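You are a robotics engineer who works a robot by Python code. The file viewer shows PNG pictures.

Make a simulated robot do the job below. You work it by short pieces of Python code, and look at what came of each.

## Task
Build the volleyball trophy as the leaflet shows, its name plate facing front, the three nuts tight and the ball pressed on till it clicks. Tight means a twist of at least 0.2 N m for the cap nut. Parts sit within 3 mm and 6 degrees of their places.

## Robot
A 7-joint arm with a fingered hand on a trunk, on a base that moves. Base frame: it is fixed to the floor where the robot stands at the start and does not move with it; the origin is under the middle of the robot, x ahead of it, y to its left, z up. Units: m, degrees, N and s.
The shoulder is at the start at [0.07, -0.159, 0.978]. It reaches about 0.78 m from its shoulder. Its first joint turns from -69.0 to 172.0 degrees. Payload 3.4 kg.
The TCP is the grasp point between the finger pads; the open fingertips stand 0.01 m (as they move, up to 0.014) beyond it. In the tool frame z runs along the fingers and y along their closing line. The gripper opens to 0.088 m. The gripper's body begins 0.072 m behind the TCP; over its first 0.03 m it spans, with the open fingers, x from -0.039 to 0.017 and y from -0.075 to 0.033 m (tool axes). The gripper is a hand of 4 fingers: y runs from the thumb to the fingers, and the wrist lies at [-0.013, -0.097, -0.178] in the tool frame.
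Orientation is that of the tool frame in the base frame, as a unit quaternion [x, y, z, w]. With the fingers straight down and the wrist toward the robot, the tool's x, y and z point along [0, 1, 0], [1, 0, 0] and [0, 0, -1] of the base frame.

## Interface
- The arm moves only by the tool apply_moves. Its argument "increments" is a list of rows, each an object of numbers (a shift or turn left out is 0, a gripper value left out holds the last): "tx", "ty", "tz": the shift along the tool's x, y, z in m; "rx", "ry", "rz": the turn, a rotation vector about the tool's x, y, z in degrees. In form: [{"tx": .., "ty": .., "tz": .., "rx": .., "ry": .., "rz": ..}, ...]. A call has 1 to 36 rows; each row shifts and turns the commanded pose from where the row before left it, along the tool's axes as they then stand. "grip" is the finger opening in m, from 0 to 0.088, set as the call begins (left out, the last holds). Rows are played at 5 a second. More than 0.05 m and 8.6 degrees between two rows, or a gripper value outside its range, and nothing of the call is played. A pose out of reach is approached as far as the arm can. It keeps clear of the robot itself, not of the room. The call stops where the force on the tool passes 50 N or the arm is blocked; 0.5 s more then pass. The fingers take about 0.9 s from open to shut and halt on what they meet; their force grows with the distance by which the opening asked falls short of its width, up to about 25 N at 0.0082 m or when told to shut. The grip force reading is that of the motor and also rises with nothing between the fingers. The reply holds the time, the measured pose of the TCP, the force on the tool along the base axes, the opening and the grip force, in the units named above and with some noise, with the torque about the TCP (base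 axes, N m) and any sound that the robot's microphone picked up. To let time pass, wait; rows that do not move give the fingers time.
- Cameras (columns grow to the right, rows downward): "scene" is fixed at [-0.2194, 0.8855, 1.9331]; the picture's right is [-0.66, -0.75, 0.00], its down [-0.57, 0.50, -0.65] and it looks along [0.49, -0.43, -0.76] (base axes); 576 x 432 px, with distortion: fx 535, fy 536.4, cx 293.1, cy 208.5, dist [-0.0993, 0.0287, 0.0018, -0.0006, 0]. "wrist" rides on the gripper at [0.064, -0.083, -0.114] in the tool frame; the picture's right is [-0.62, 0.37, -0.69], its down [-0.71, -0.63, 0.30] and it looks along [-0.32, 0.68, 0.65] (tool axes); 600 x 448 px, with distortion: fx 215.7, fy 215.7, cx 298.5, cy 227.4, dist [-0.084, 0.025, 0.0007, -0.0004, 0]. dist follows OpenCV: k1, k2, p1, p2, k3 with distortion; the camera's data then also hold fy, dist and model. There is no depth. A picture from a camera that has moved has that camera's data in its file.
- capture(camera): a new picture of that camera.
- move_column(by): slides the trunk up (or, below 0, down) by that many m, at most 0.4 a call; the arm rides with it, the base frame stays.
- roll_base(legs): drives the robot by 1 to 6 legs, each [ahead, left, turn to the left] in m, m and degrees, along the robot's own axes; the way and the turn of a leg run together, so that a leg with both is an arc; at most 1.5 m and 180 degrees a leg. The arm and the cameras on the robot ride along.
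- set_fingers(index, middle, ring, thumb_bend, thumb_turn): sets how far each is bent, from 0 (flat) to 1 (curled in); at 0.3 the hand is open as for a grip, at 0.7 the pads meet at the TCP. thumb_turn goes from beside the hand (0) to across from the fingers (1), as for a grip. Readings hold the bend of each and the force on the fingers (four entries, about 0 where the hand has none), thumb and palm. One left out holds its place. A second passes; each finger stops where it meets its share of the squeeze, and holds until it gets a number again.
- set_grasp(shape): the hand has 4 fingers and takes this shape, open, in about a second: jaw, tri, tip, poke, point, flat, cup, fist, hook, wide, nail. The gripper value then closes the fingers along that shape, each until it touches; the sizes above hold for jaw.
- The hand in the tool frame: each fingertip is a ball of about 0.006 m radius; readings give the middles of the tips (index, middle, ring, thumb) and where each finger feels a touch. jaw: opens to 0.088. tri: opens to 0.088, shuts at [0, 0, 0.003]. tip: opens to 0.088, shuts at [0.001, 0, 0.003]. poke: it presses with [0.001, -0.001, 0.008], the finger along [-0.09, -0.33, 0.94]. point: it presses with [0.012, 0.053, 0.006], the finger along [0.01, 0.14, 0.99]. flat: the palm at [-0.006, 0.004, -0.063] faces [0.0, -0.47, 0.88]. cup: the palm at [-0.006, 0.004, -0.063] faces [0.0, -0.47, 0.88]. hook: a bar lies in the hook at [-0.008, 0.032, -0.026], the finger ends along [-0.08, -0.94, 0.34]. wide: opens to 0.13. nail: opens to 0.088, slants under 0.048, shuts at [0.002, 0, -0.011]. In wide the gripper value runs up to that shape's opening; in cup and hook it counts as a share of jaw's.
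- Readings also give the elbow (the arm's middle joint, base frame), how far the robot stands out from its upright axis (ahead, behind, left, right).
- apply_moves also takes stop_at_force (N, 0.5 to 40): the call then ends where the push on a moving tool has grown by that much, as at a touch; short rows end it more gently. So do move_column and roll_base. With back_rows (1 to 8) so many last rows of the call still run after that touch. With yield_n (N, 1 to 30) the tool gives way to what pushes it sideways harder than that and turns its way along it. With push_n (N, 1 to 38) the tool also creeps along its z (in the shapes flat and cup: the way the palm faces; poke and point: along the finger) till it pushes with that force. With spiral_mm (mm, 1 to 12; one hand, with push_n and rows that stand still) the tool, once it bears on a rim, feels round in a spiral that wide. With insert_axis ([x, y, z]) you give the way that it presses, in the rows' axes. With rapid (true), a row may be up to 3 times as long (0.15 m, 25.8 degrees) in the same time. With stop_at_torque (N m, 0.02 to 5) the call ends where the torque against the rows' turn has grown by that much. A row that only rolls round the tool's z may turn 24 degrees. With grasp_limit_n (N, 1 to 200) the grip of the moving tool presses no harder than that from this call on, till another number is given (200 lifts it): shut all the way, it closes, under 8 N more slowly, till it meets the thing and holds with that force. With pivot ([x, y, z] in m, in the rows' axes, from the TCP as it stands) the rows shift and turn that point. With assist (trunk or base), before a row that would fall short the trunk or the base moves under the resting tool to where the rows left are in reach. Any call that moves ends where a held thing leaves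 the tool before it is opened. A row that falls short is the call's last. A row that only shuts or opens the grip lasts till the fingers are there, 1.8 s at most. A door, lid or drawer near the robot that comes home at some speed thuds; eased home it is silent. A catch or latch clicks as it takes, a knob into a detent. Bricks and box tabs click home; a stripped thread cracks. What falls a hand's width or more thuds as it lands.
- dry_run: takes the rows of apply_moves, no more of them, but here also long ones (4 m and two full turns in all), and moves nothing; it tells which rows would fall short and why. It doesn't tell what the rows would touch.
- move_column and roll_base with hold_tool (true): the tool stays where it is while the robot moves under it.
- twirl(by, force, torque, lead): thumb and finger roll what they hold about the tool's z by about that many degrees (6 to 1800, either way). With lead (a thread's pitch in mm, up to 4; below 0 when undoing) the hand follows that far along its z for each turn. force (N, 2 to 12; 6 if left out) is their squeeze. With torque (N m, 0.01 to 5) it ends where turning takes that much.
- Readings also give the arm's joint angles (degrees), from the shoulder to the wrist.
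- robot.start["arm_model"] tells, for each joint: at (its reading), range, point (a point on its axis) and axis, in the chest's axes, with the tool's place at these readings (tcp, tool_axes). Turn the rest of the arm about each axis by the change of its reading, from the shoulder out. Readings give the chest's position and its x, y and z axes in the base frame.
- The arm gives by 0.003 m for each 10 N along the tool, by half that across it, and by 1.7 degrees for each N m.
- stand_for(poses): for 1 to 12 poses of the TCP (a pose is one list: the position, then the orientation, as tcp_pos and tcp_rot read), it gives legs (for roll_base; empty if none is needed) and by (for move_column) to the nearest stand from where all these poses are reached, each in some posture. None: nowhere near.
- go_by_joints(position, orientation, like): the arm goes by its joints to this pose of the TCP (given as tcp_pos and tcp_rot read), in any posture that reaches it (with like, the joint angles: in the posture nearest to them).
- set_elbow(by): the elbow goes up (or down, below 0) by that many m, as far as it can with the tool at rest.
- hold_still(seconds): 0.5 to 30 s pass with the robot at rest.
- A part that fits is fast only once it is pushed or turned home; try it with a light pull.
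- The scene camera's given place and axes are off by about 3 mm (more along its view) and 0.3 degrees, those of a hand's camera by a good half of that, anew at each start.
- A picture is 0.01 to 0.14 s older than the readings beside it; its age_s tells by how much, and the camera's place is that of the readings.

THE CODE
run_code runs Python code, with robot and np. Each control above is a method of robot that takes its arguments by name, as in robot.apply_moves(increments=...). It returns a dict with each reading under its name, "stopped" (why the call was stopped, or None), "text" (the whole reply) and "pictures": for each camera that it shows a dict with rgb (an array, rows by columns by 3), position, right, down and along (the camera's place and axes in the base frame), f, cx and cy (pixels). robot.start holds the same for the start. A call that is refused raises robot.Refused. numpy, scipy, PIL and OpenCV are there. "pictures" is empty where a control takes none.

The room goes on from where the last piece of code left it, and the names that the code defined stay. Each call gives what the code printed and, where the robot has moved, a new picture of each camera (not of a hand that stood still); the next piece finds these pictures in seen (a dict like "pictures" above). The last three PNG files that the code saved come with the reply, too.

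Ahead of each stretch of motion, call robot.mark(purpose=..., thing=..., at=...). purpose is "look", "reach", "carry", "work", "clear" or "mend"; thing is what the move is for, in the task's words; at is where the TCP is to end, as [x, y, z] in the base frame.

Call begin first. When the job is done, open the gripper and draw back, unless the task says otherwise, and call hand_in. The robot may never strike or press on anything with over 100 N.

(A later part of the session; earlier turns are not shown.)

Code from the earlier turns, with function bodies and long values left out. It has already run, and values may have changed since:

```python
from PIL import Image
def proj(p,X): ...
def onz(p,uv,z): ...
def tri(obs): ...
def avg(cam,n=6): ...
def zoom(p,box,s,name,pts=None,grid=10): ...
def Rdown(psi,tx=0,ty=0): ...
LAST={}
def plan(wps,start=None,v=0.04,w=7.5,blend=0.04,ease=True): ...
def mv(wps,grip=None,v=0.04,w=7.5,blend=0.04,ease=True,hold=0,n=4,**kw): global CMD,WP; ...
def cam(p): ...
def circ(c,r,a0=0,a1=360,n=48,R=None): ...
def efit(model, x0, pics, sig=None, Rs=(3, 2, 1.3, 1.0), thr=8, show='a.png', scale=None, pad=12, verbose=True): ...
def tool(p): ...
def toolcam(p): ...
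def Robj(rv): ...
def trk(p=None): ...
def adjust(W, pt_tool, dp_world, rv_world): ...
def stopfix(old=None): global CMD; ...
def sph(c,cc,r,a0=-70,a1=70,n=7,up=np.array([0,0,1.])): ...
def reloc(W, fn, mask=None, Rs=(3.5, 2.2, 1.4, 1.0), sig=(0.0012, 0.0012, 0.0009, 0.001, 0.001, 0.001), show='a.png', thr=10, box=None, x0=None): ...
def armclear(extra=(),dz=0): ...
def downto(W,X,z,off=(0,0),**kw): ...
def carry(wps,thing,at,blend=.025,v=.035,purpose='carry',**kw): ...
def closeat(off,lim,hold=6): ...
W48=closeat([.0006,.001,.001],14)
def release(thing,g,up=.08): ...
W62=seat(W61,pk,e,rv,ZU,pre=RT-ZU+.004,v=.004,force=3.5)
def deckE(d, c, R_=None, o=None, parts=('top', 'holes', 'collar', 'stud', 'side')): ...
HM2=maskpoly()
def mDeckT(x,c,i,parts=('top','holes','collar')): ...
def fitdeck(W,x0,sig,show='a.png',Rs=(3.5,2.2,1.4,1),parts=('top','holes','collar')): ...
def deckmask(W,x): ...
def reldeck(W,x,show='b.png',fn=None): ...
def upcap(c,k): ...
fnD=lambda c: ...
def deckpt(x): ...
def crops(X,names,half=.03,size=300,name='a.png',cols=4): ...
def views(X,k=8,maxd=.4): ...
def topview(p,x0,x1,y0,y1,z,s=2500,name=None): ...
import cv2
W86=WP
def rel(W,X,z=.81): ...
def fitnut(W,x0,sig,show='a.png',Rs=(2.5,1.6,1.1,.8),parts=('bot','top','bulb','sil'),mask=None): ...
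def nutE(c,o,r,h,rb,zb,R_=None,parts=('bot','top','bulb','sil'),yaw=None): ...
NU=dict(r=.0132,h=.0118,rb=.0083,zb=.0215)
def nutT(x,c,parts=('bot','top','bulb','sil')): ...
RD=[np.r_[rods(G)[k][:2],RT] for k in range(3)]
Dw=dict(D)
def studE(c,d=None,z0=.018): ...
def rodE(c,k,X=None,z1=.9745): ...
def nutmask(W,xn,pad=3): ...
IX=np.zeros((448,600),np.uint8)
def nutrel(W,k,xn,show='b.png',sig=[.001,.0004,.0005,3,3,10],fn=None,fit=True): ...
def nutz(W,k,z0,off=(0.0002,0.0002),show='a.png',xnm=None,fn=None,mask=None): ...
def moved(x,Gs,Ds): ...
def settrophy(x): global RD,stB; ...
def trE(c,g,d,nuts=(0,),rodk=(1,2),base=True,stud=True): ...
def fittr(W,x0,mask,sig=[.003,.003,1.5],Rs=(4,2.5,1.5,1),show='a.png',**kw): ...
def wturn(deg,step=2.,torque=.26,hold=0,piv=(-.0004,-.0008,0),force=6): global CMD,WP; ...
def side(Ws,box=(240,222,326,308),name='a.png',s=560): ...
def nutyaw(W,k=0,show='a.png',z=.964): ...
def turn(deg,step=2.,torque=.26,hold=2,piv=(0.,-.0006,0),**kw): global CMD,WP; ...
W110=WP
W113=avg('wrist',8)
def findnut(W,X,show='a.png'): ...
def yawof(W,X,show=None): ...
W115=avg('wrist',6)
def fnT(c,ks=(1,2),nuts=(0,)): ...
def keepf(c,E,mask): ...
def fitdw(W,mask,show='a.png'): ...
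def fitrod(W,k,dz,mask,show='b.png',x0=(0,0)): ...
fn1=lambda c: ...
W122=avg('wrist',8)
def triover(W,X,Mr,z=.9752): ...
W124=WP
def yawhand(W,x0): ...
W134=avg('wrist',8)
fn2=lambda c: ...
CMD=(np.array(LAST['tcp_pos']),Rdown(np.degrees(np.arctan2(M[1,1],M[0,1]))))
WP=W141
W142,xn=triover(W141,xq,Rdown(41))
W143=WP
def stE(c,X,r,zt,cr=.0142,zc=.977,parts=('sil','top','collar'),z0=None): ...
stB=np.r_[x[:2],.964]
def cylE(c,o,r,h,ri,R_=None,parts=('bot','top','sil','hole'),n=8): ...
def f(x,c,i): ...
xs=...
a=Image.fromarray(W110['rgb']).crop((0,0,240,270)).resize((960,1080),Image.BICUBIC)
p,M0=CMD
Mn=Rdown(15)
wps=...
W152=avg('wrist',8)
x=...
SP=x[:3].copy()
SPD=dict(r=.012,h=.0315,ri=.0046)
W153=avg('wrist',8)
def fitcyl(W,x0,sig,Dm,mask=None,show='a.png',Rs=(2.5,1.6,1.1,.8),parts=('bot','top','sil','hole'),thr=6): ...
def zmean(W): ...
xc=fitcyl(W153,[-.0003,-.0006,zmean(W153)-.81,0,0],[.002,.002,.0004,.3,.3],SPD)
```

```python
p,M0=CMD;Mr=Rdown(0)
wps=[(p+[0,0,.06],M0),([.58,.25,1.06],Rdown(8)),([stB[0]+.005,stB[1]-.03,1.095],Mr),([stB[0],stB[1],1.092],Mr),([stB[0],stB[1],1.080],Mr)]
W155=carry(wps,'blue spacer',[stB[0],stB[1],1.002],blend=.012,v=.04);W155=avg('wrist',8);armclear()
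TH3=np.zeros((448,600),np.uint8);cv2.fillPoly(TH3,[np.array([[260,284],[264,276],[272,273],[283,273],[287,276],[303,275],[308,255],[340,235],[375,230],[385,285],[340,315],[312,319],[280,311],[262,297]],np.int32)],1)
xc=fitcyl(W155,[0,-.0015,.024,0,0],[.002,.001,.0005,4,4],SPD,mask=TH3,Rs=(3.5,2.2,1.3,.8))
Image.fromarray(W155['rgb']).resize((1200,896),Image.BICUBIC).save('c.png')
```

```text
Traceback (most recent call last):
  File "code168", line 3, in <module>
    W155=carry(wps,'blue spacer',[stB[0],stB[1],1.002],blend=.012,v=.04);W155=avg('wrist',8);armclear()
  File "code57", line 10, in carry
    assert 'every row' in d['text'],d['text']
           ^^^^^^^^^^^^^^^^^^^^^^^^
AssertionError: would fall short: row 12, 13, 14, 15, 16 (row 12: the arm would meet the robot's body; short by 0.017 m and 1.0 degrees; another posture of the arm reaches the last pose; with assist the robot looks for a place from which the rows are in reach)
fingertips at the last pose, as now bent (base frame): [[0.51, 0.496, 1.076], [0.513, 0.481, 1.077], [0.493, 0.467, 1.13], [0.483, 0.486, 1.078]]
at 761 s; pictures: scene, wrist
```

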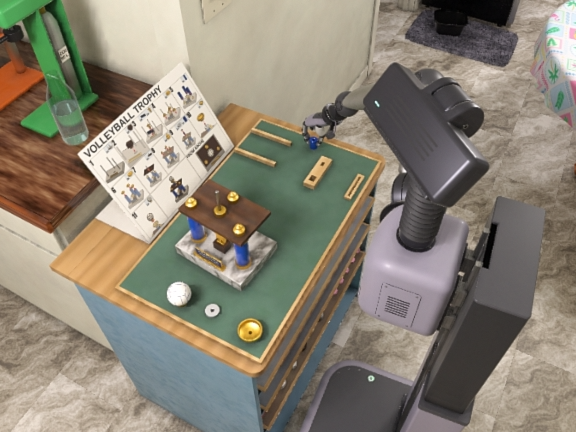

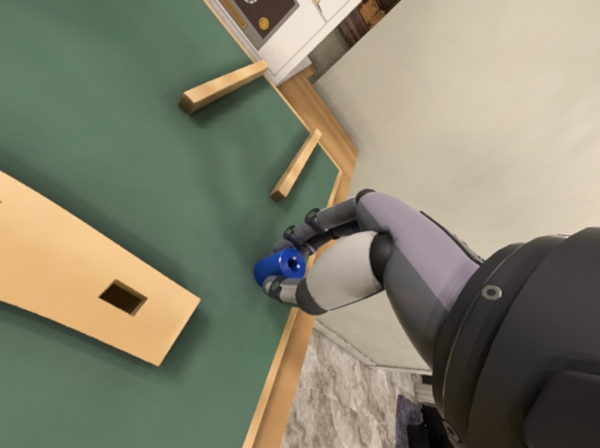

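```python
p,M0=CMD
def chk(wps,**kw):
    rows,_=plan(wps,blend=kw.get('blend',.012),v=kw.get('v',.04));d=robot.dry_run(increments=rows);return d['text'].split('\n')[0][:170]
for psi in (-45,-30,-15,15,30):
  for mid in ([.58,.25,1.06],[.62,.30,1.0],[.60,.36,1.02]):
    Mr=Rdown(psi)
    wps=[(p+[0,0,.06],M0),(mid,Rdown((15+psi)/2)),([stB[0]+.015,stB[1]-.03,1.092],Mr),([stB[0],stB[1],1.090],Mr),([stB[0],stB[1],1.0],Mr)]
    print(psi,mid,chk(wps))
```

```text
-45 [0.58, 0.25, 1.06] would fall short: row 11 (row 11: the arm would meet the robot's body; short by 0.019 m and 3.0 degrees; another posture of the arm reaches the last pose; with assist the
-45 [0.62, 0.3, 1.0] would fall short: row 11 (row 11: the arm would meet the robot's body; short by 0.01 m and 1.0 degrees; another posture of the arm reaches the last pose; with assist the 
-45 [0.6, 0.36, 1.02] would fall short: row 12 (row 12: the arm would meet the robot's body; short by 0.036 m and 7.0 degrees; another posture of the arm reaches the last pose; with assist the
-30 [0.58, 0.25, 1.06] would fall short: row 12 (row 12: the arm would meet the robot's body; short by 0.037 m and 4.0 degrees; another posture of the arm reaches the last pose; with assist the
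-30 [0.62, 0.3, 1.0] would fall short: row 12 (row 12: the arm would meet the robot's body; short by 0.015 m and 2.0 degrees; another posture of the arm reaches the last pose; with assist the
-30 [0.6, 0.36, 1.02] would fall short: row 13 (row 13: the arm would meet the robot's body; short by 0.036 m and 5.0 degrees; another posture of the arm reaches the last pose; with assist the
-15 [0.58, 0.25, 1.06] would fall short: row 12, 13, 14, 15, 16 (row 12: the arm would meet the robot's body; short by 0.023 m and 2.0 degrees; another posture of the arm reaches the last pose;
-15 [0.62, 0.3, 1.0] would fall short: row 13 (row 13: the arm would meet the robot's body; short by 0.026 m and 2.0 degrees; another posture of the arm reaches the last pose; with assist the
-15 [0.6, 0.36, 1.02] would fall short: row 14, 15, 16, 17 (row 14: the arm would meet the robot's body; short by 0.038 m and 4.0 degrees; another posture of the arm reaches the last pose; wit
15 [0.58, 0.25, 1.06] would fall short: row 13, 14, 15, 16 (row 13: the arm would meet the robot's body; short by 0.029 m and 0.0 degrees; another posture of the arm reaches the last pose; wit
15 [0.62, 0.3, 1.0] every row is in reach
15 [0.6, 0.36, 1.02] every row is in reach
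30 [0.58, 0.25, 1.06] would fall short: row 14, 15, 16 (row 14: the arm would meet the robot's body; short by 0.038 m and 1.0 degrees; another posture of the arm reaches the last pose; with as
30 [0.62, 0.3, 1.0] every row is in reach
30 [0.6, 0.36, 1.02] every row is in reach
at 761 s; pictures: scene, wrist
```

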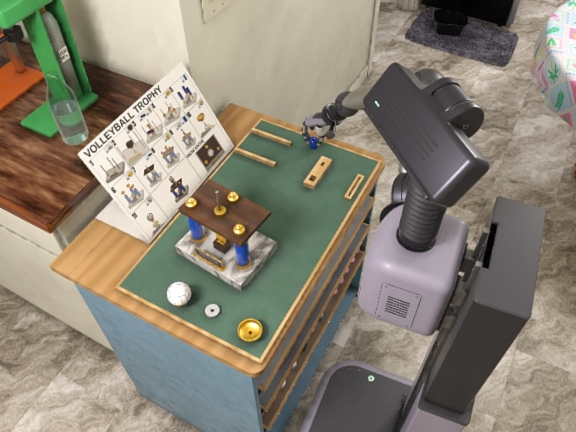

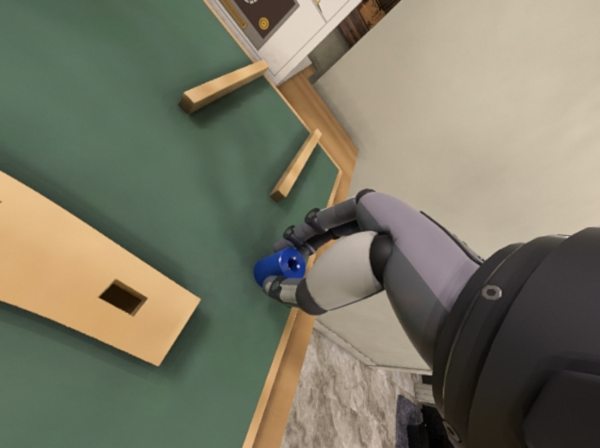

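```python
p,M0=CMD;Mr=Rdown(20)
wps=[(p+[0,0,.06],M0),([.615,.32,1.005],Rdown(17)),([stB[0]+.015,stB[1]-.025,1.090],Mr),([stB[0],stB[1],1.088],Mr),([stB[0],stB[1],1.079],Mr)]
print(chk(wps+[([stB[0],stB[1],.998],Mr)]))
W155=carry(wps,'blue spacer',[stB[0],stB[1],1.002],blend=.012,v=.04);W155=avg('wrist',8);armclear()
TH3=np.zeros((448,600),np.uint8);cv2.fillPoly(TH3,[np.array([[260,284],[264,276],[272,273],[283,273],[287,276],[303,275],[308,255],[340,235],[375,230],[385,285],[340,315],[312,319],[280,311],[262,297]],np.int32)],1)
xc=fitcyl(W155,[0,-.0015,.024,0,0],[.002,.001,.0005,4,4],SPD,mask=TH3,Rs=(3.5,2.2,1.3,.8))
Image.fromarray(W155['rgb']).resize((1200,896),Image.BICUBIC).save('c.png')
```

```text
every row is in reach
t 764.7 p [0.4999 0.487  1.0802] psi 20.0 z [ 0.  0. -1.] F [0.3, -0.5, -0.4] T [-0.01, -0.04, -0.01] w 0.0133 ff 8.6 q [169.  -1.  13. 112. -32. -24.  45.] STOP: None
   >> touch: [[0.0063, 0.0086, 0.004], [-0.0069, 0.0088, 0.0026], -, [-0.0018, -0.0121, 0.0029]]
   >> joints allow a turn about the tool's z of: [10.0, -170.0]
  tracking err [0.    0.    0.002] [0.0038 0.0166 0.0007]
   [[0.0073, 0.0117, 0.0039], [-0.0069, 0.0139, 0.0033], [-0.0203, -0.0033, -0.0547], [-0.0008, -0.0156, 0.0021]] [5.3, 3.9, 0.1, 0.0, 8.2, 0.0]
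  elbow [0.2146 0.2759 1.397 ] wrist [0.413  0.4428 1.2591] axis to tips [0.331 0.287 0.3  ]
fit [-0.0027 -0.0004  0.0239  1.1433 -2.7734] 
  sd [0.0003 0.0005 0.0005 0.7985 0.5809] n 44 med 0.14
at 765 s; pictures: scene, wrist, a.png, c.png
```

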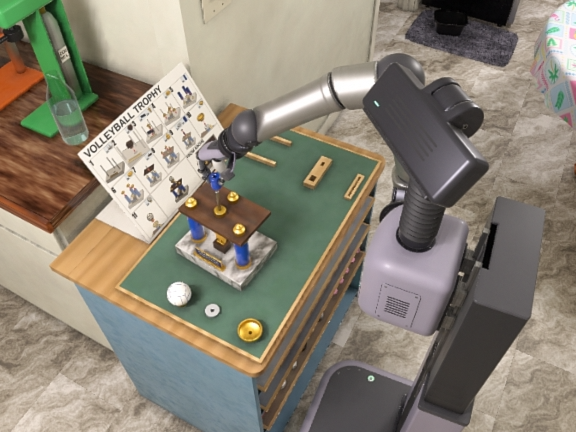

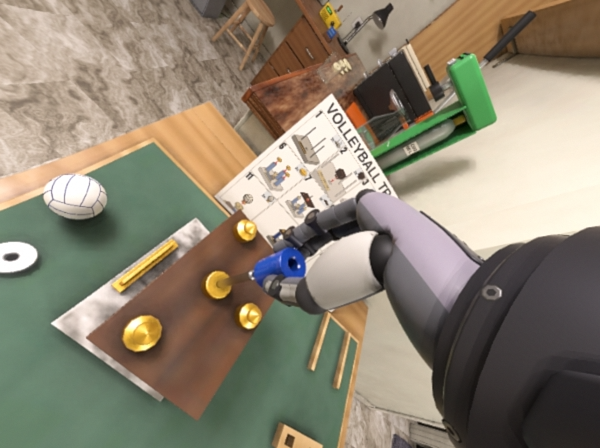

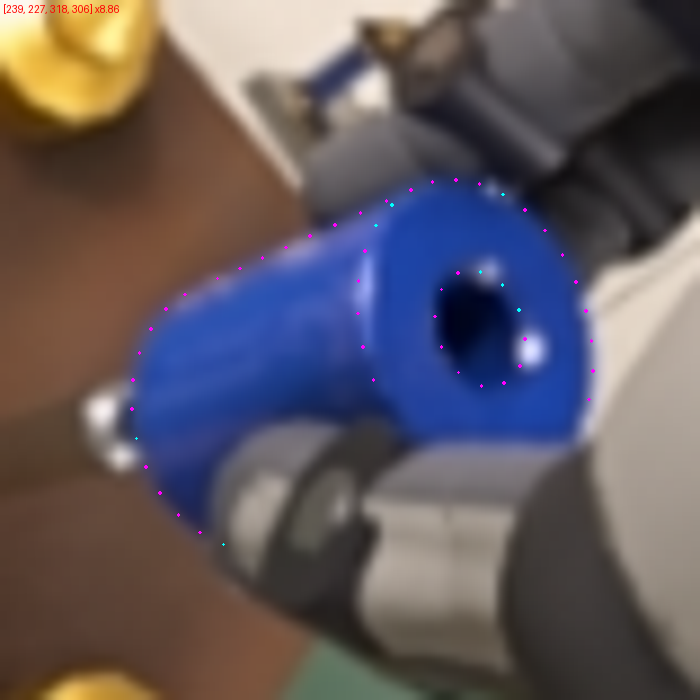

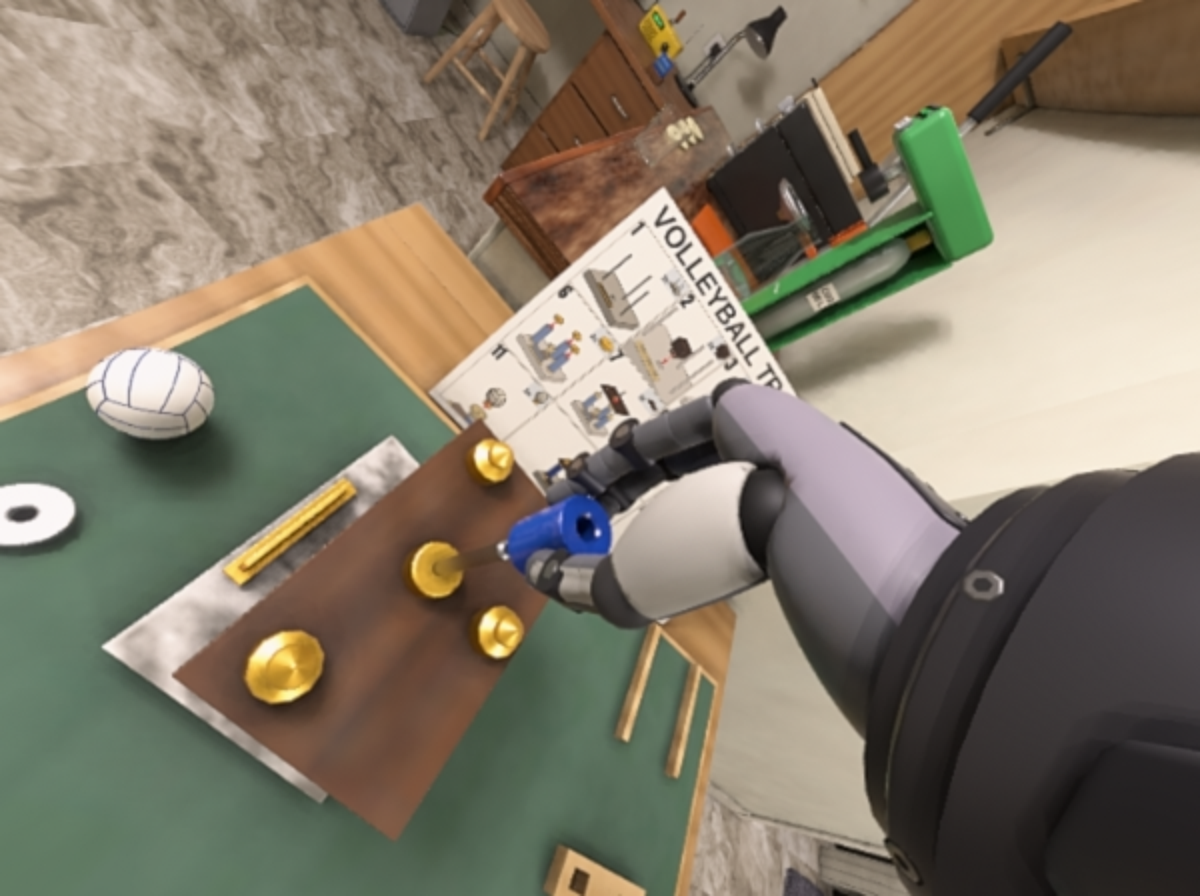

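```python
ST=dict(r=.0039,zt=1.041,cr=.0138,zc=.9777)
def fnS(c,parts=('sil','top','collar'),z0=None):
    return np.vstack([deckE(Dw,c,parts=('top',))]+[nutE(c,[RD[k][0],RD[k][1],.964],NU['r'],NU['h'],NU['rb'],NU['zb'],parts=('top',))[::2] for k in range(3)]+[stE(c,stB,ST['r'],ST['zt'],ST['cr'],ST['zc'],parts,z0)])
def cylmask(W,xc,Dm,pad=2):
    tc=toolcam(W);R_=Robj([xc[3],xc[4],0]);P=np.vstack([circ(xc[:3]+R_[:,2]*h,Dm['r'],R=R_)[:,:3] for h in (0,Dm['h'])])
    m=np.zeros((448,600),np.uint8);cv2.fillConvexPoly(m,cv2.convexHull(np.round(proj(tc,P)).astype(np.int32)),1)
    return cv2.dilate(m,np.ones((2*pad+1,2*pad+1),np.uint8))
def overstud(W,pt,Rt,m,fn=fnS,fs=None,show='b.png'):
    tp,tM,c=reloc(W,fn,m,show=None,sig=(.0012,.0012,.0009,.001,.001,.003))
    fs=fs or (lambda x,c,i:stE(c,stB[:2]+x,ST['r'],ST['zt'],ST['cr'],ST['zc']))
    kp=keepf(c,fs(np.zeros(2),c,0),m);xs=efit(lambda x,c,i:fs(x,c,i)[kp],np.zeros(2),[c],[.001,.001],Rs=(2,1.3,.9),thr=6,show=show)
    e=tp+tM@pt-np.r_[stB[:2]+xs,ST['zt']];rv=np.degrees(np.cross([0,0,1],tM@Rt[:,2]));print('  rel stud tip',e,'tilt',rv,'tcp z',round(tp[2],4));return e,rv
m=(HM2>0)|(TH3>0)|(IX>0)|(cylmask(W155,xc,SPD,1)>0)
e,rv=overstud(W155,xc[:3],Robj([xc[3],xc[4],0]),m)
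```

```text
reloc [ 0.0015 -0.0003 -0.0013  0.0002 -0.0004  0.0016] sd [0.0002 0.0002 0.0003] n 119 / 157 med 0.22
fit [ 0.0002 -0.    ] 
  sd [0.0003 0.0002] n 42 med 0.12
  rel stud tip [ 0.002  -0.0028  0.0149] tilt [-2.9803  0.1146  0.    ] tcp z 1.0798
at 765 s; pictures: b.png
```

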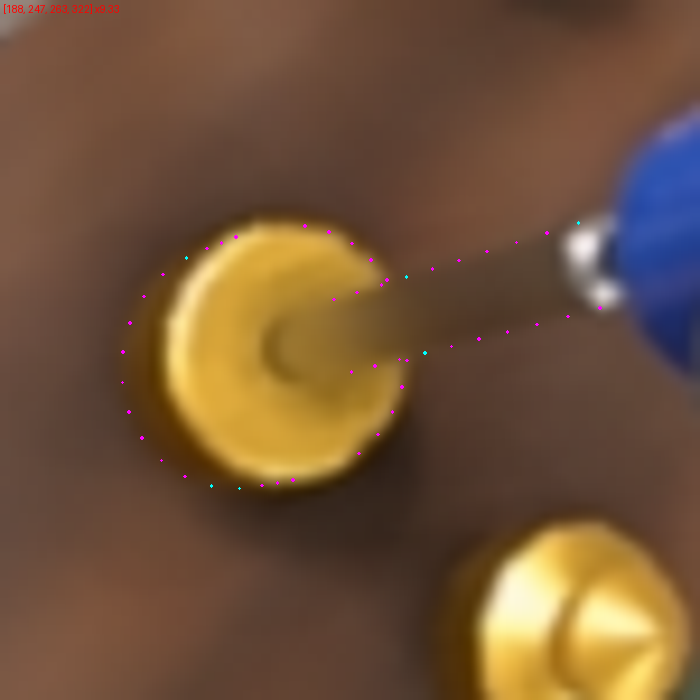

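```python
p1,M1=adjust(W155,xc[:3],np.array([-e[0],-e[1],.004-e[2]]),-rv*.85)
wps=[(p1,M1),(p1+[0,0,-.012],M1),(p1+[0,0,-.069],M1)];print(chk(wps,v=.004,blend=.001))
mv(wps,v=.004,blend=.001,ease=False,stop_at_force=3);stopfix(M1)
W156=avg('wrist',8);print(LAST['finger forces'],'bottom z',zmean(W156)-xc[2])
xc2=fitcyl(W156,xc,[.002,.001,.002,4,4],SPD,mask=TH3,Rs=(3.5,2.2,1.3,.8))
m=(HM2>0)|(TH3>0)|(IX>0)|(cylmask(W156,xc2,SPD,1)>0)
e,rv=overstud(W156,xc2[:3],Robj([xc2[3],xc2[4],0]),m,fn=lambda c:fnS(c,parts=('collar',)),fs=lambda x,c,i:stE(c,stB[:2]+x,ST['r'],ST['zt'],ST['cr'],ST['zc'],('collar',)))
```

```text
every row is in reach
t 767.5 p [0.4986 0.4898 1.0439] psi 20.0 z [ 0.003  0.042 -0.999] F [2.0, 1.0, -1.0] T [0.02, -0.04, 0.0] w 0.0129 ff 9.2 q [166.  -5.  11. 117. -32. -14.  48.] STOP: stopped in row 12: the force on the tool changed by as much as was asked; the commanded pose now lies on the row's line, as far along as the tool got
   >> touch: [[0.007, 0.0069, 0.0036], [-0.0053, 0.0099, 0.0049], -, [-0.0006, -0.0115, 0.0017]]
   >> joints allow a turn about the tool's z of: [0.0, -210.0]
   >> stopped in row 12: the force on the tool changed by as much as was asked; the commanded pose now lies on the row's line, as far along as the tool got
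  resync [-0.0008 -0.0009  0.0007] [ 0.069  -0.0723  0.1116] res 0.001
[4.9, 5.1, 0.0, 0.0, 6.9, 0.0] bottom z 1.0202171121094143
fit [-0.0037 -0.0005  0.0231  0.7393 -2.4272] 
  sd [0.0005 0.0007 0.0011 0.8989 0.6204] n 40 med 0.16
  reloc [ 0.0006 -0.0003 -0.0009 -0.0002 -0.      0.0014] sd [0.0002 0.0002 0.0003] n 80 / 129 med 0.23
fit [0.0002 0.0002] 
  sd [0.0002 0.0003] n 20 med 0.16
  rel stud tip [ 0.0005 -0.0006 -0.0208] tilt [-0.0121 -0.2508  0.    ] tcp z 1.0435
at 768 s; pictures: scene, wrist, a.png, b.png
```

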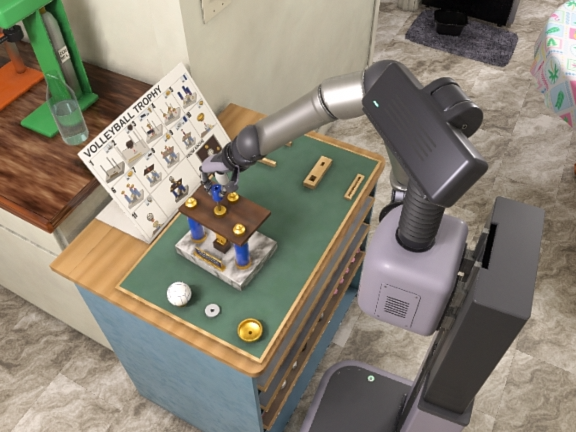

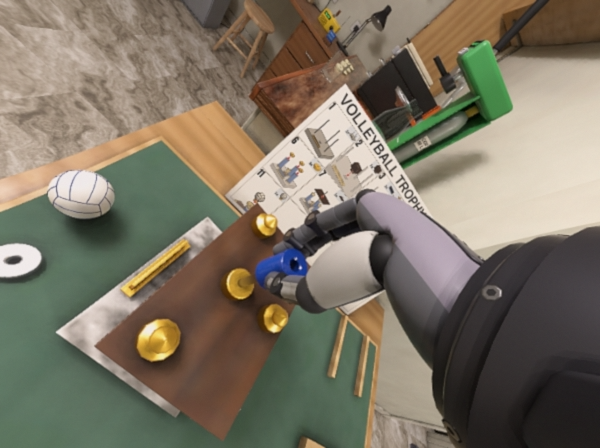

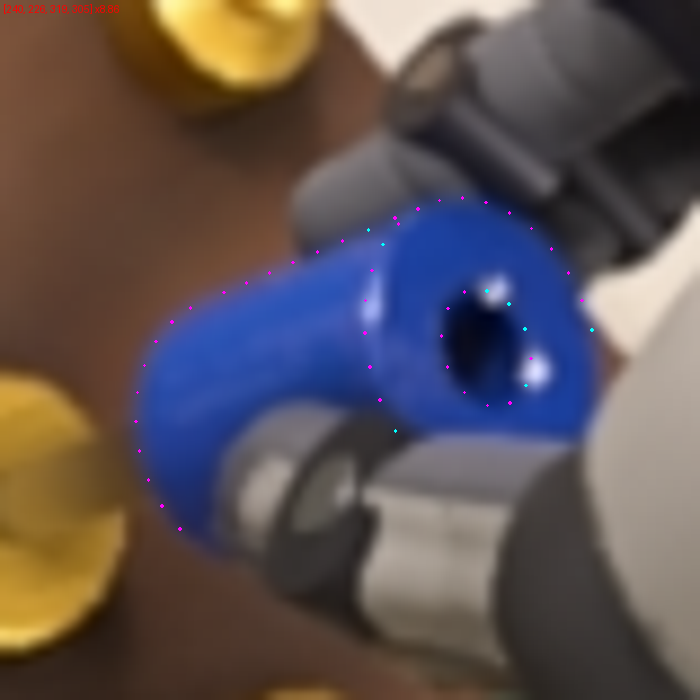

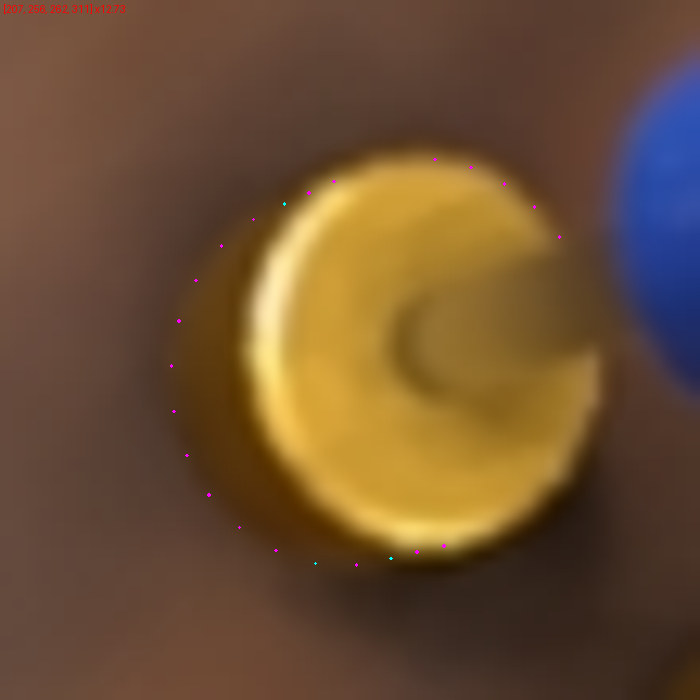

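```python
p,M0=CMD;xc=xc2;h=zmean(W156)-xc[2]-ST['zc'];print(p,h)
p1=p+[.0009,.0006,-.003];wps=[(p1,M0),([p1[0],p1[1],p[2]-h-.003],M0)];print(chk(wps,v=.004,blend=.001))
mv(wps,v=.004,blend=.001,ease=False,stop_at_force=4.5);stopfix(M0)
W157=avg('wrist',8);print(LAST['finger forces'],'bottom z',zmean(W157)-xc[2])
xc2=fitcyl(W157,xc,[.002,.001,.002,4,4],SPD,mask=TH3,Rs=(3.5,2.2,1.3,.8),parts=('top','sil','bot'))
m=(HM2>0)|(TH3>0)|(IX>0)|(cylmask(W157,xc2,SPD,1)>0)
tp,tM,c=reloc(W157,lambda c:fnS(c,parts=('collar',)),m,sig=(.0012,.0012,.0009,.001,.001,.003),show='b.png');print(tp+tM@xc2[:3]-np.r_[stB[:2],ST['zc']])
```

```text
[0.4977 0.4888 1.0446] 0.043336415021002495
every row is in reach
t 770.4 p [0.4988 0.4893 1.    ] psi 20.0 z [ 0.005  0.045 -0.999] F [1.8, 1.4, 3.9] T [0.01, -0.08, -0.01] w 0.0127 ff 9.6 q [161. -12.   8. 119. -31.  -4.  51.] STOP: None
   >> touch: [[0.0063, 0.0076, 0.0031], [-0.0058, 0.0106, 0.005], -, [-0.0008, -0.0121, 0.0021]]
   >> joints allow a turn about the tool's z of: [10.0, -220.0]
[3.7, 5.6, 0.0, 0.0, 7.3, 0.0] bottom z 0.9762965140805243
fit [-0.0042 -0.0007  0.0227  1.111  -2.7944] 
  sd [0.0006 0.0007 0.0012 1.2884 0.7867] n 29 med 0.14
  reloc [ 0.0004 -0.0009  0.0011 -0.0005 -0.0001  0.001 ] sd [0.0002 0.0002 0.0002] n 58 / 129 med 0.24
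[ 0.0009 -0.0004 -0.0006]
at 770 s; pictures: scene, wrist, a.png, b.png
```

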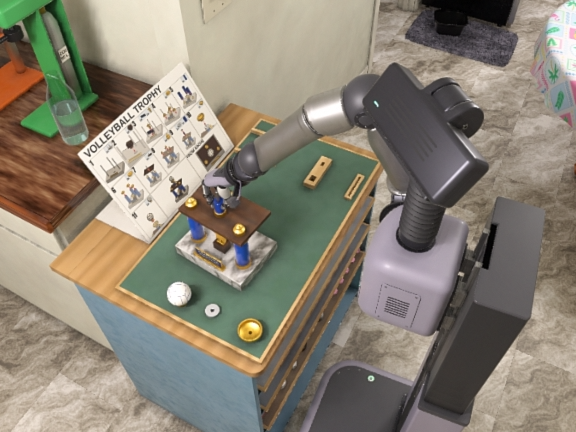

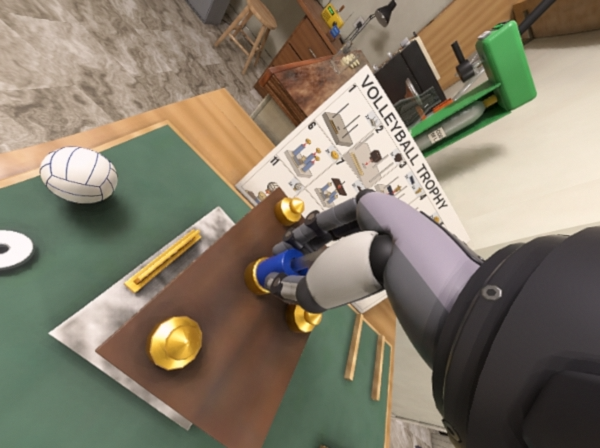

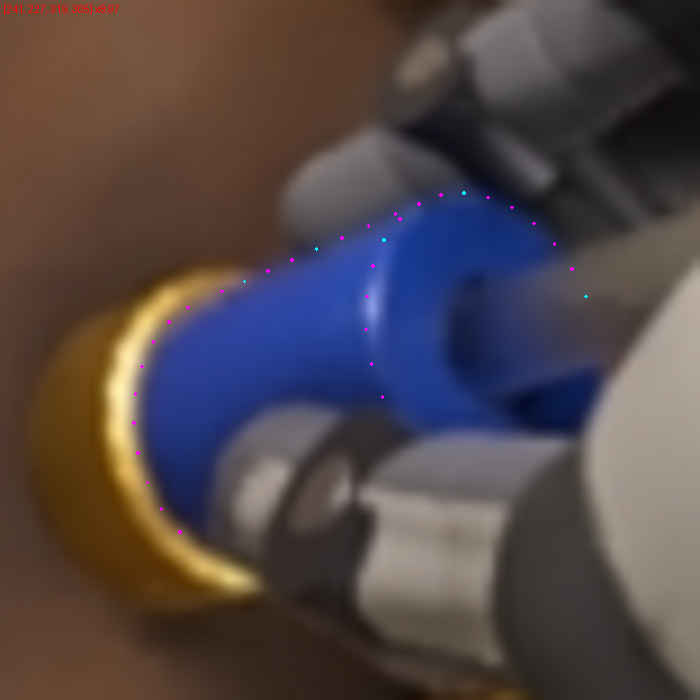

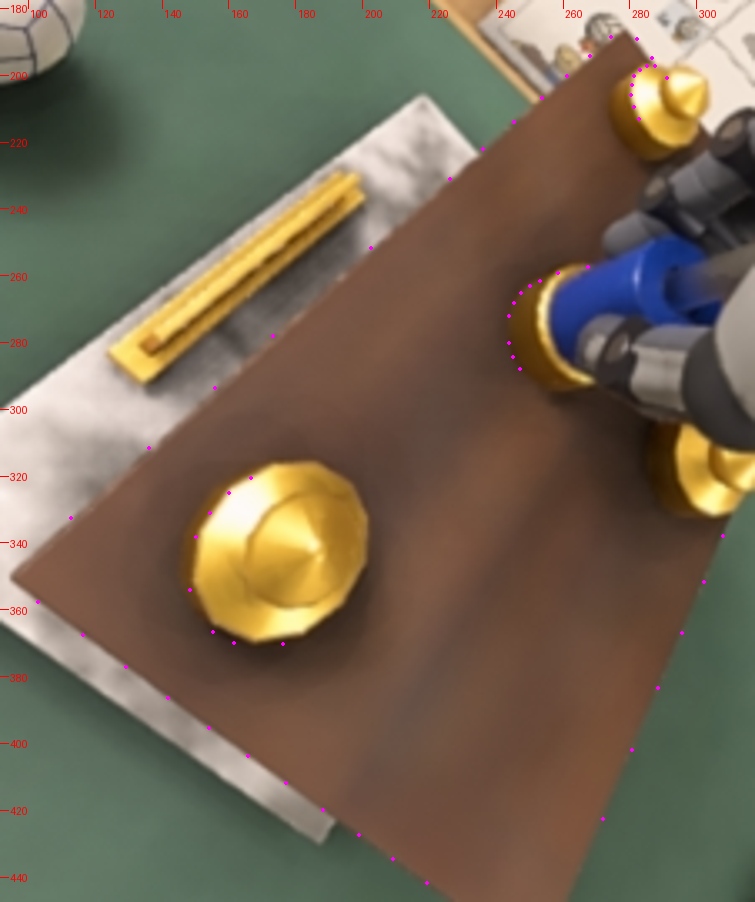

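```python
WA=np.array([.379,.617,.815]);CU=np.array([.272,.586,.825]);BA=np.array([.452,.656,.85])
for X,nm,hf in [(WA,'a.png',.03),(CU,'b.png',.045),(BA,'c.png',.055)]:
    vs=views(X,60,.45);sel=[];ps=[]
    for d,n in vs:
        pos=globals()[n]['position']
        if all(np.linalg.norm(pos-q)>.035 for q in ps): sel.append(n);ps.append(pos)
    print(sel);crops(X,sel[:12],name=nm,half=hf)
```

```text
['W115', 'W112', 'W43', 'W48', 'W14', 'W46', 'W127', 'W129', 'W117', 'W71', 'W143', 'W156', 'W155']
['W115', 'W112']
['W43', 'W62', 'W119', 'W48', 'W124', 'W145', 'W157', 'W61', 'W142', 'W140', 'W156', 'W155']
at 770 s; pictures: a.png, b.png, c.png
```

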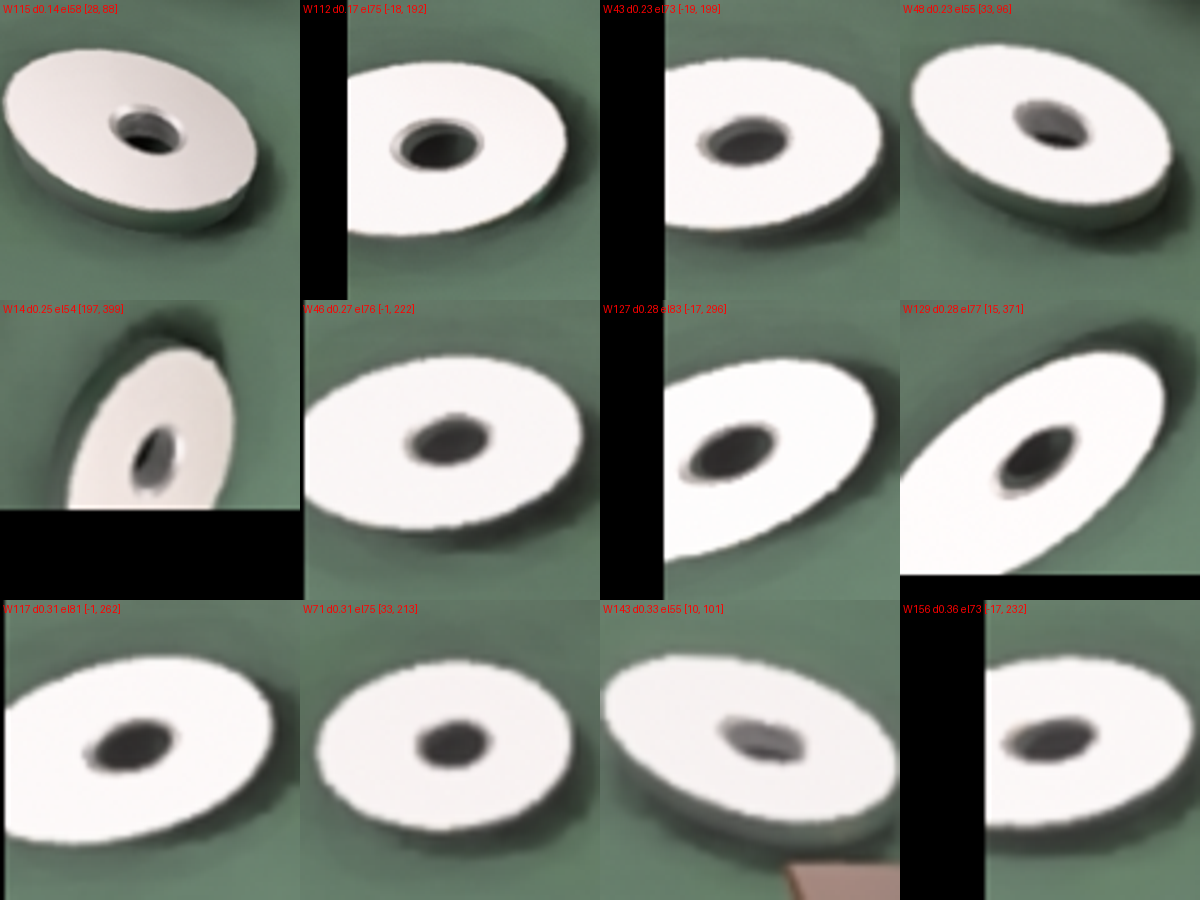

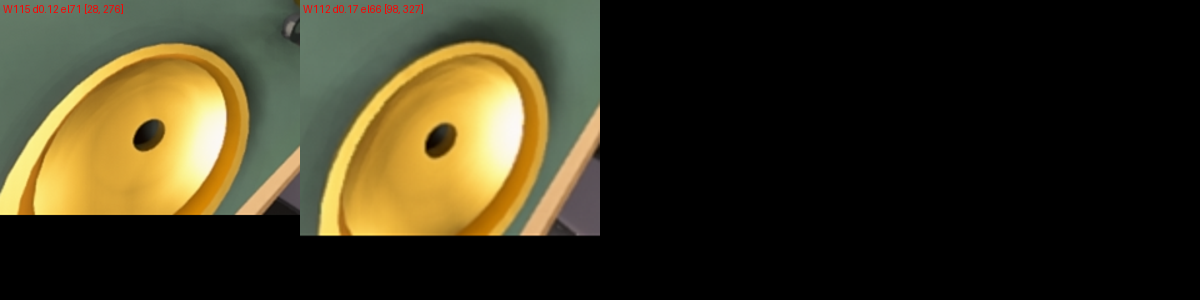

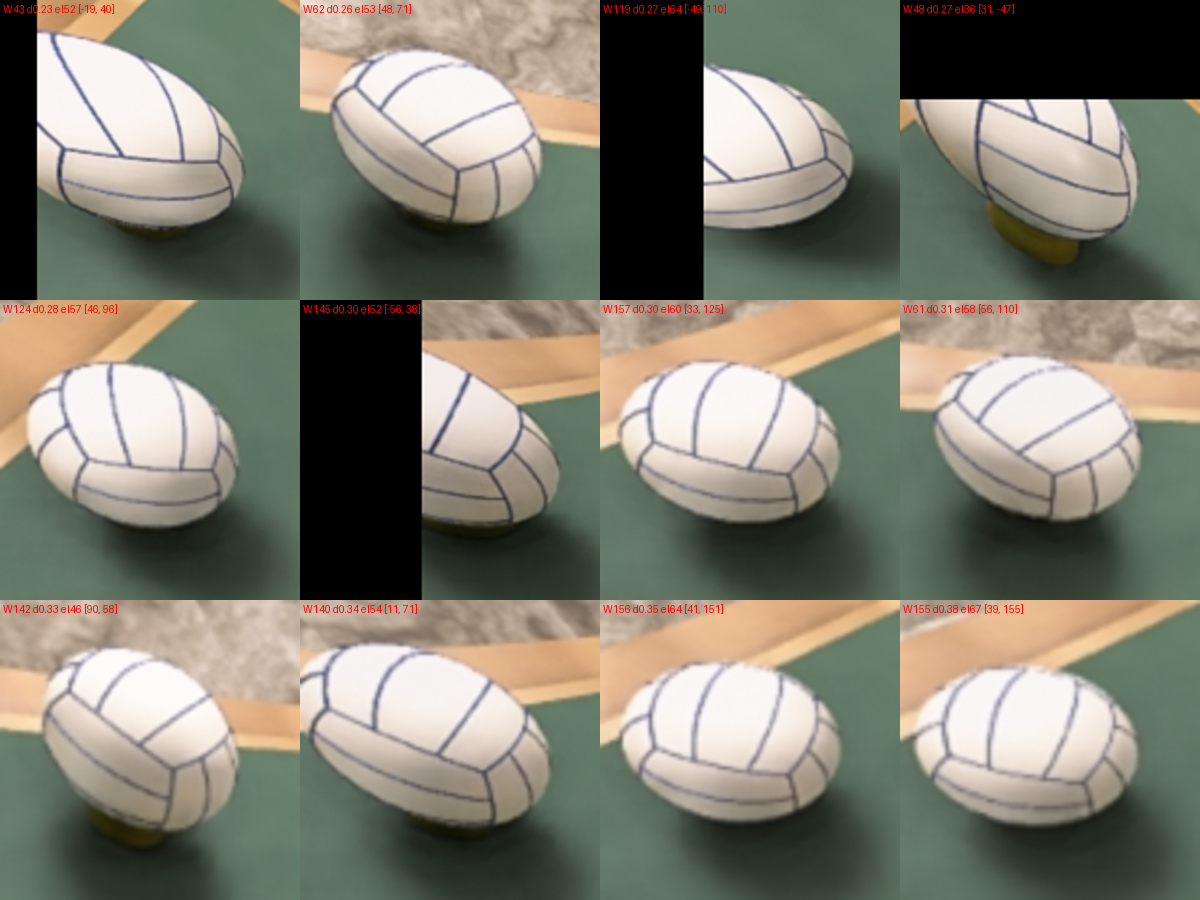

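```python
def multifit(model,x0,sig,Ws,show,so=.0007,Rs=(3.5,2,1.3,1),thr=6):
    n=len(Ws);m=len(x0);cs=[cam(W) for W in Ws]
    kp=[keepf(c,model(np.array(x0),c,i),np.zeros((448,600))) for i,c in enumerate(cs)]
    def f(x,c,i):
        E=model(x[:m],c,i)[kp[i]].copy();E[:,:3]+=x[m+3*i:m+3+3*i];return E
    x=efit(f,np.r_[x0,np.zeros(3*n)],Ws,np.r_[sig,[so]*3*n],Rs=Rs,thr=thr,show=show,verbose=False);print(np.round(x[:m],4),np.round(x[m:].reshape(-1,3),4).tolist());return x[:m]
c=cam(W115);print(onz(c,np.array([90,143]),.818))
xw=multifit(lambda x,c,i:cylE(c,[x[0],x[1],.81],x[2],x[3],x[4],parts=('top','hole','bot')),[.380,.619,.0175,.007,.005],[.003,.003,.001,.002,.001],[W115,W48,W143,W122],'a.png')
def ballE(c,x): return sph(c,x[:3],x[3],-180,168,n=30)
xb=multifit(lambda x,c,i:ballE(c,x),[.452,.657,.857,.028],[.003,.003,.003,.002],[W62,W124,W142,W157],'b.png',Rs=(5,3,1.5,1))
c=cam(W115);print(onz(c,np.array([149,383]),.815));c=cam(W113);print(onz(c,np.array([170,399]),.815),tri([(cam(W115),np.array([149,383.])),(cam(W113),np.array([170,399.]))]))
zoom(W115,(10,295,240,448),5,'c.png',grid=20)
```

```text
[0.3812 0.6176 0.818 ]
[0.3807 0.6185 0.017  0.0092 0.0048] [[0.0001, -0.0008, 0.0003], [0.0006, 0.0001, 0.0007], [-0.0, -0.0, -0.0002], [-0.0004, 0.0, 0.0]]
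[0.4497 0.6572 0.8535 0.0275] [[0.0011, 0.0001, 0.0001], [-0.0001, -0.0001, -0.0], [-0.0001, -0.0019, -0.0], [0.0, 0.001, -0.0]]
[0.2744 0.5843 0.815 ]
[0.2727 0.5859 0.815 ] (array([0.2778, 0.5874, 0.8289]), [array([-1.1, -0.2]), array([ 0.8, -0.2])])
at 770 s; pictures: a.png, b.png, c.png
```

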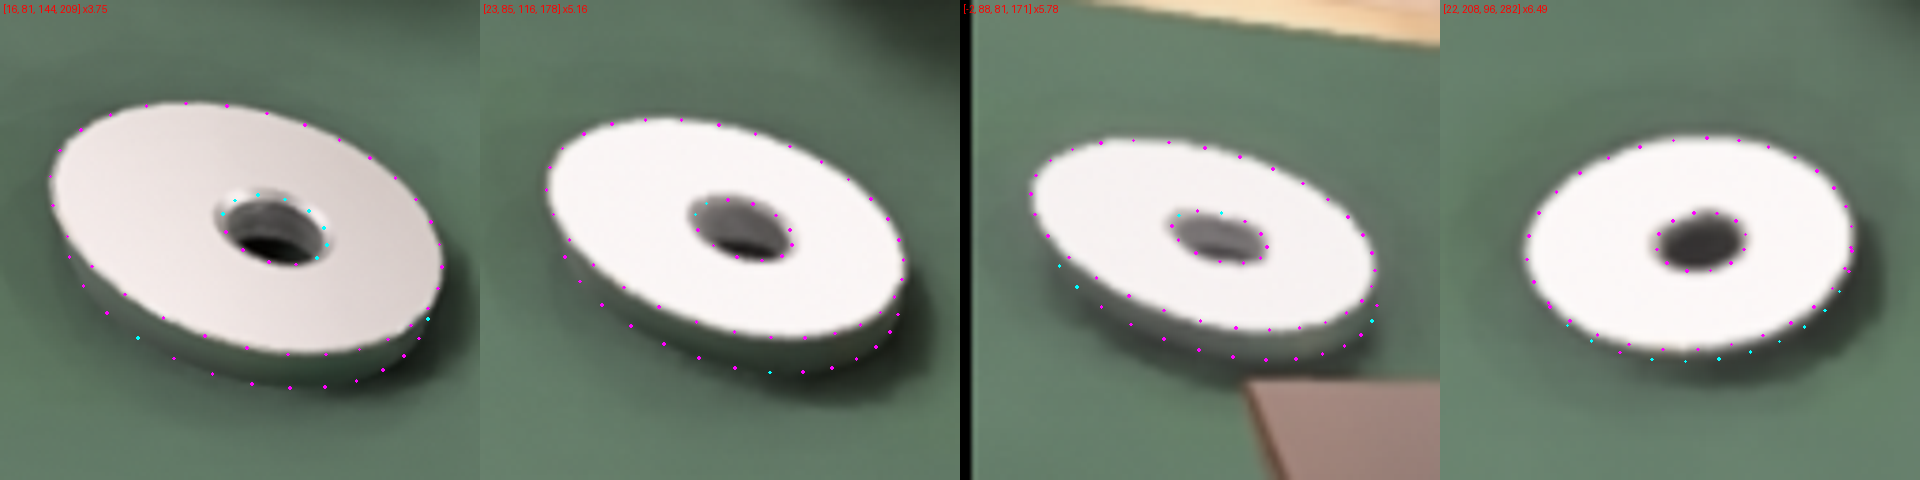

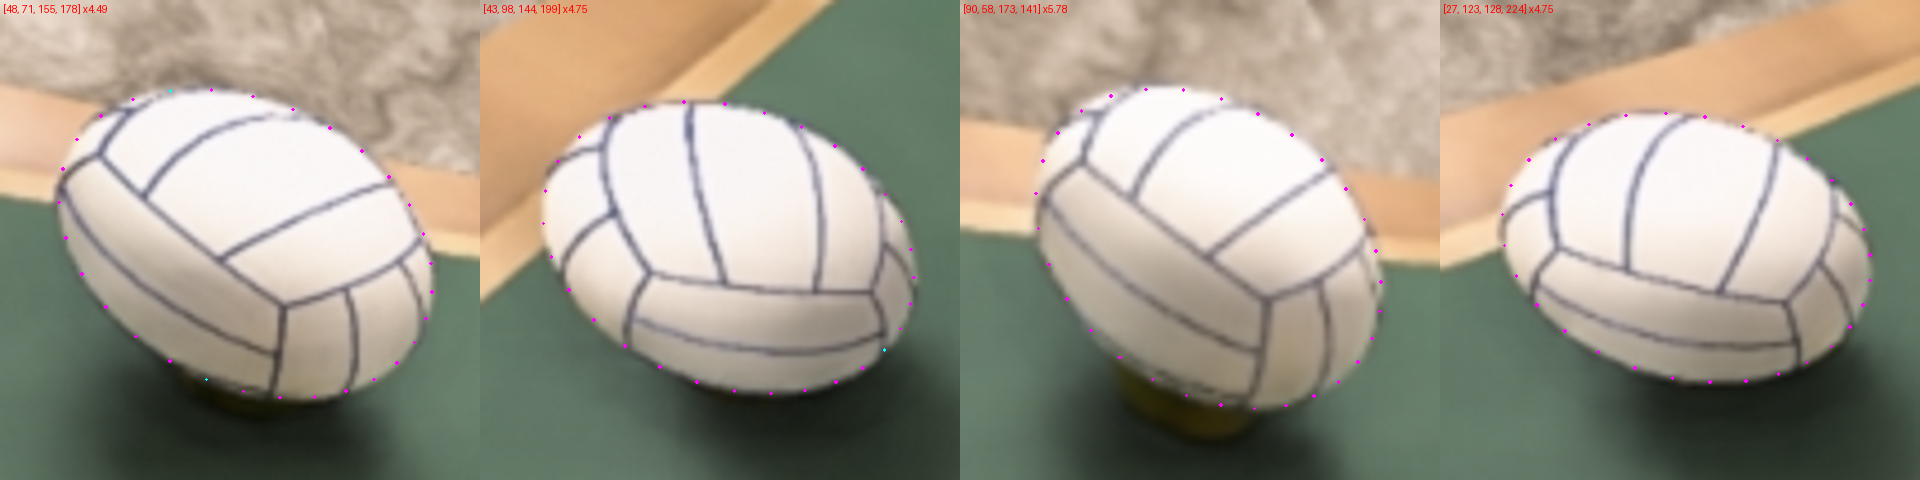

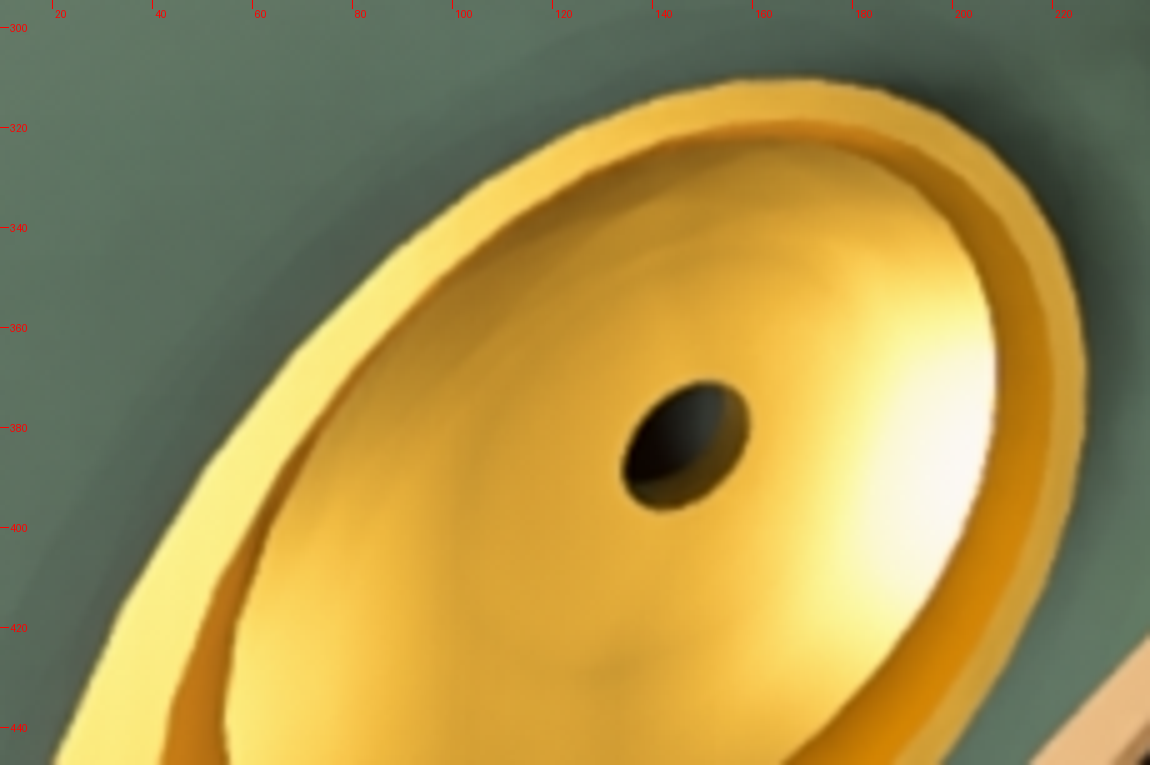

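```python
WA=np.r_[xw[:2],.81];WAD=dict(r=.017,h=.009,ri=.0049);BA=xb.copy()
p,M0=release('blue spacer',.050,up=.06);W158=WP
for psi in (-30,-20,-40):
    Mn=Rdown(psi)
    wps=[(p+[0,0,.062],M0),([.44,.56,1.05],Rdown(-5)),([WA[0],WA[1],.97],Mn),([WA[0],WA[1],.853],Mn)]
    t=chk(wps+[([WA[0],WA[1],.818],Mn)],blend=.015);print(psi,t)
    if 'every' in t: break
W159=carry(wps,'white washer',[WA[0],WA[1],.82],blend=.015,v=.04,purpose='reach');W159=avg('wrist',8);armclear()
x=efit(lambda x,c,i:cylE(c,x[:3],x[3],x[4],x[5],parts=('top','hole','bot')),[WA[0],WA[1],.81,.017,.009,.0049],[W159],[.003,.003,.0003,.0003,.0008,.0005],Rs=(3.5,2,1.2,.8),show='a.png',pad=15,thr=5)
```

```text
t 773.0 p [0.4991 0.4906 1.0004] psi 19.9 z [ 0.004  0.044 -0.999] F [-0.6, -0.4, -0.1] T [-0.03, 0.0, 0.04] w 0.0507 ff 0.1 q [161. -11.   8. 119. -31.  -4.  50.] STOP: None
   >> mean force: [0.24, -0.03, 0.35]
   >> joints allow a turn about the tool's z of: [10.0, -220.0]
  tips [[0.007, 0.0311, 0.0043], [-0.0072, 0.0309, 0.0032], [-0.0202, -0.0052, -0.0467], [-0.0006, -0.0318, 0.0024]] [0.0, 0.0, 0.0, 0.1, 0.0, 0.1]
-30 every row is in reach
t 778.2 p [0.3799 0.6181 0.8525] psi -30.0 z [ 0.002  0.001 -1.   ] F [1.0, -0.6, 0.5] T [0.0, -0.03, -0.02] w 0.0507 ff 0.0 q [106. -11.  55.  85. -90. -86. 148.] STOP: None
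   >> joints allow a turn about the tool's z of: [50.0, -220.0]
  tracking err [-0.0025 -0.0008 -0.0019] [0.0012 0.0315 0.0267]
   [[0.007, 0.0311, 0.0043], [-0.0072, 0.0309, 0.0032], [-0.0202, -0.0052, -0.0467], [-0.0006, -0.0318, 0.0024]] [0.0, 0.0, 0.0, 0.0, 0.0, 0.0]
  elbow [0.3504 0.4151 1.1847] wrist [0.2891 0.6561 1.0286] axis to tips [0.277 0.174 0.247]
fit [0.3792 0.6177 0.81   0.017  0.0091 0.0048] 
  sd [0.0002 0.0004 0.0003 0.0001 0.0006 0.0003] n 42 med 0.07
at 778 s; pictures: scene, wrist, a.png
```

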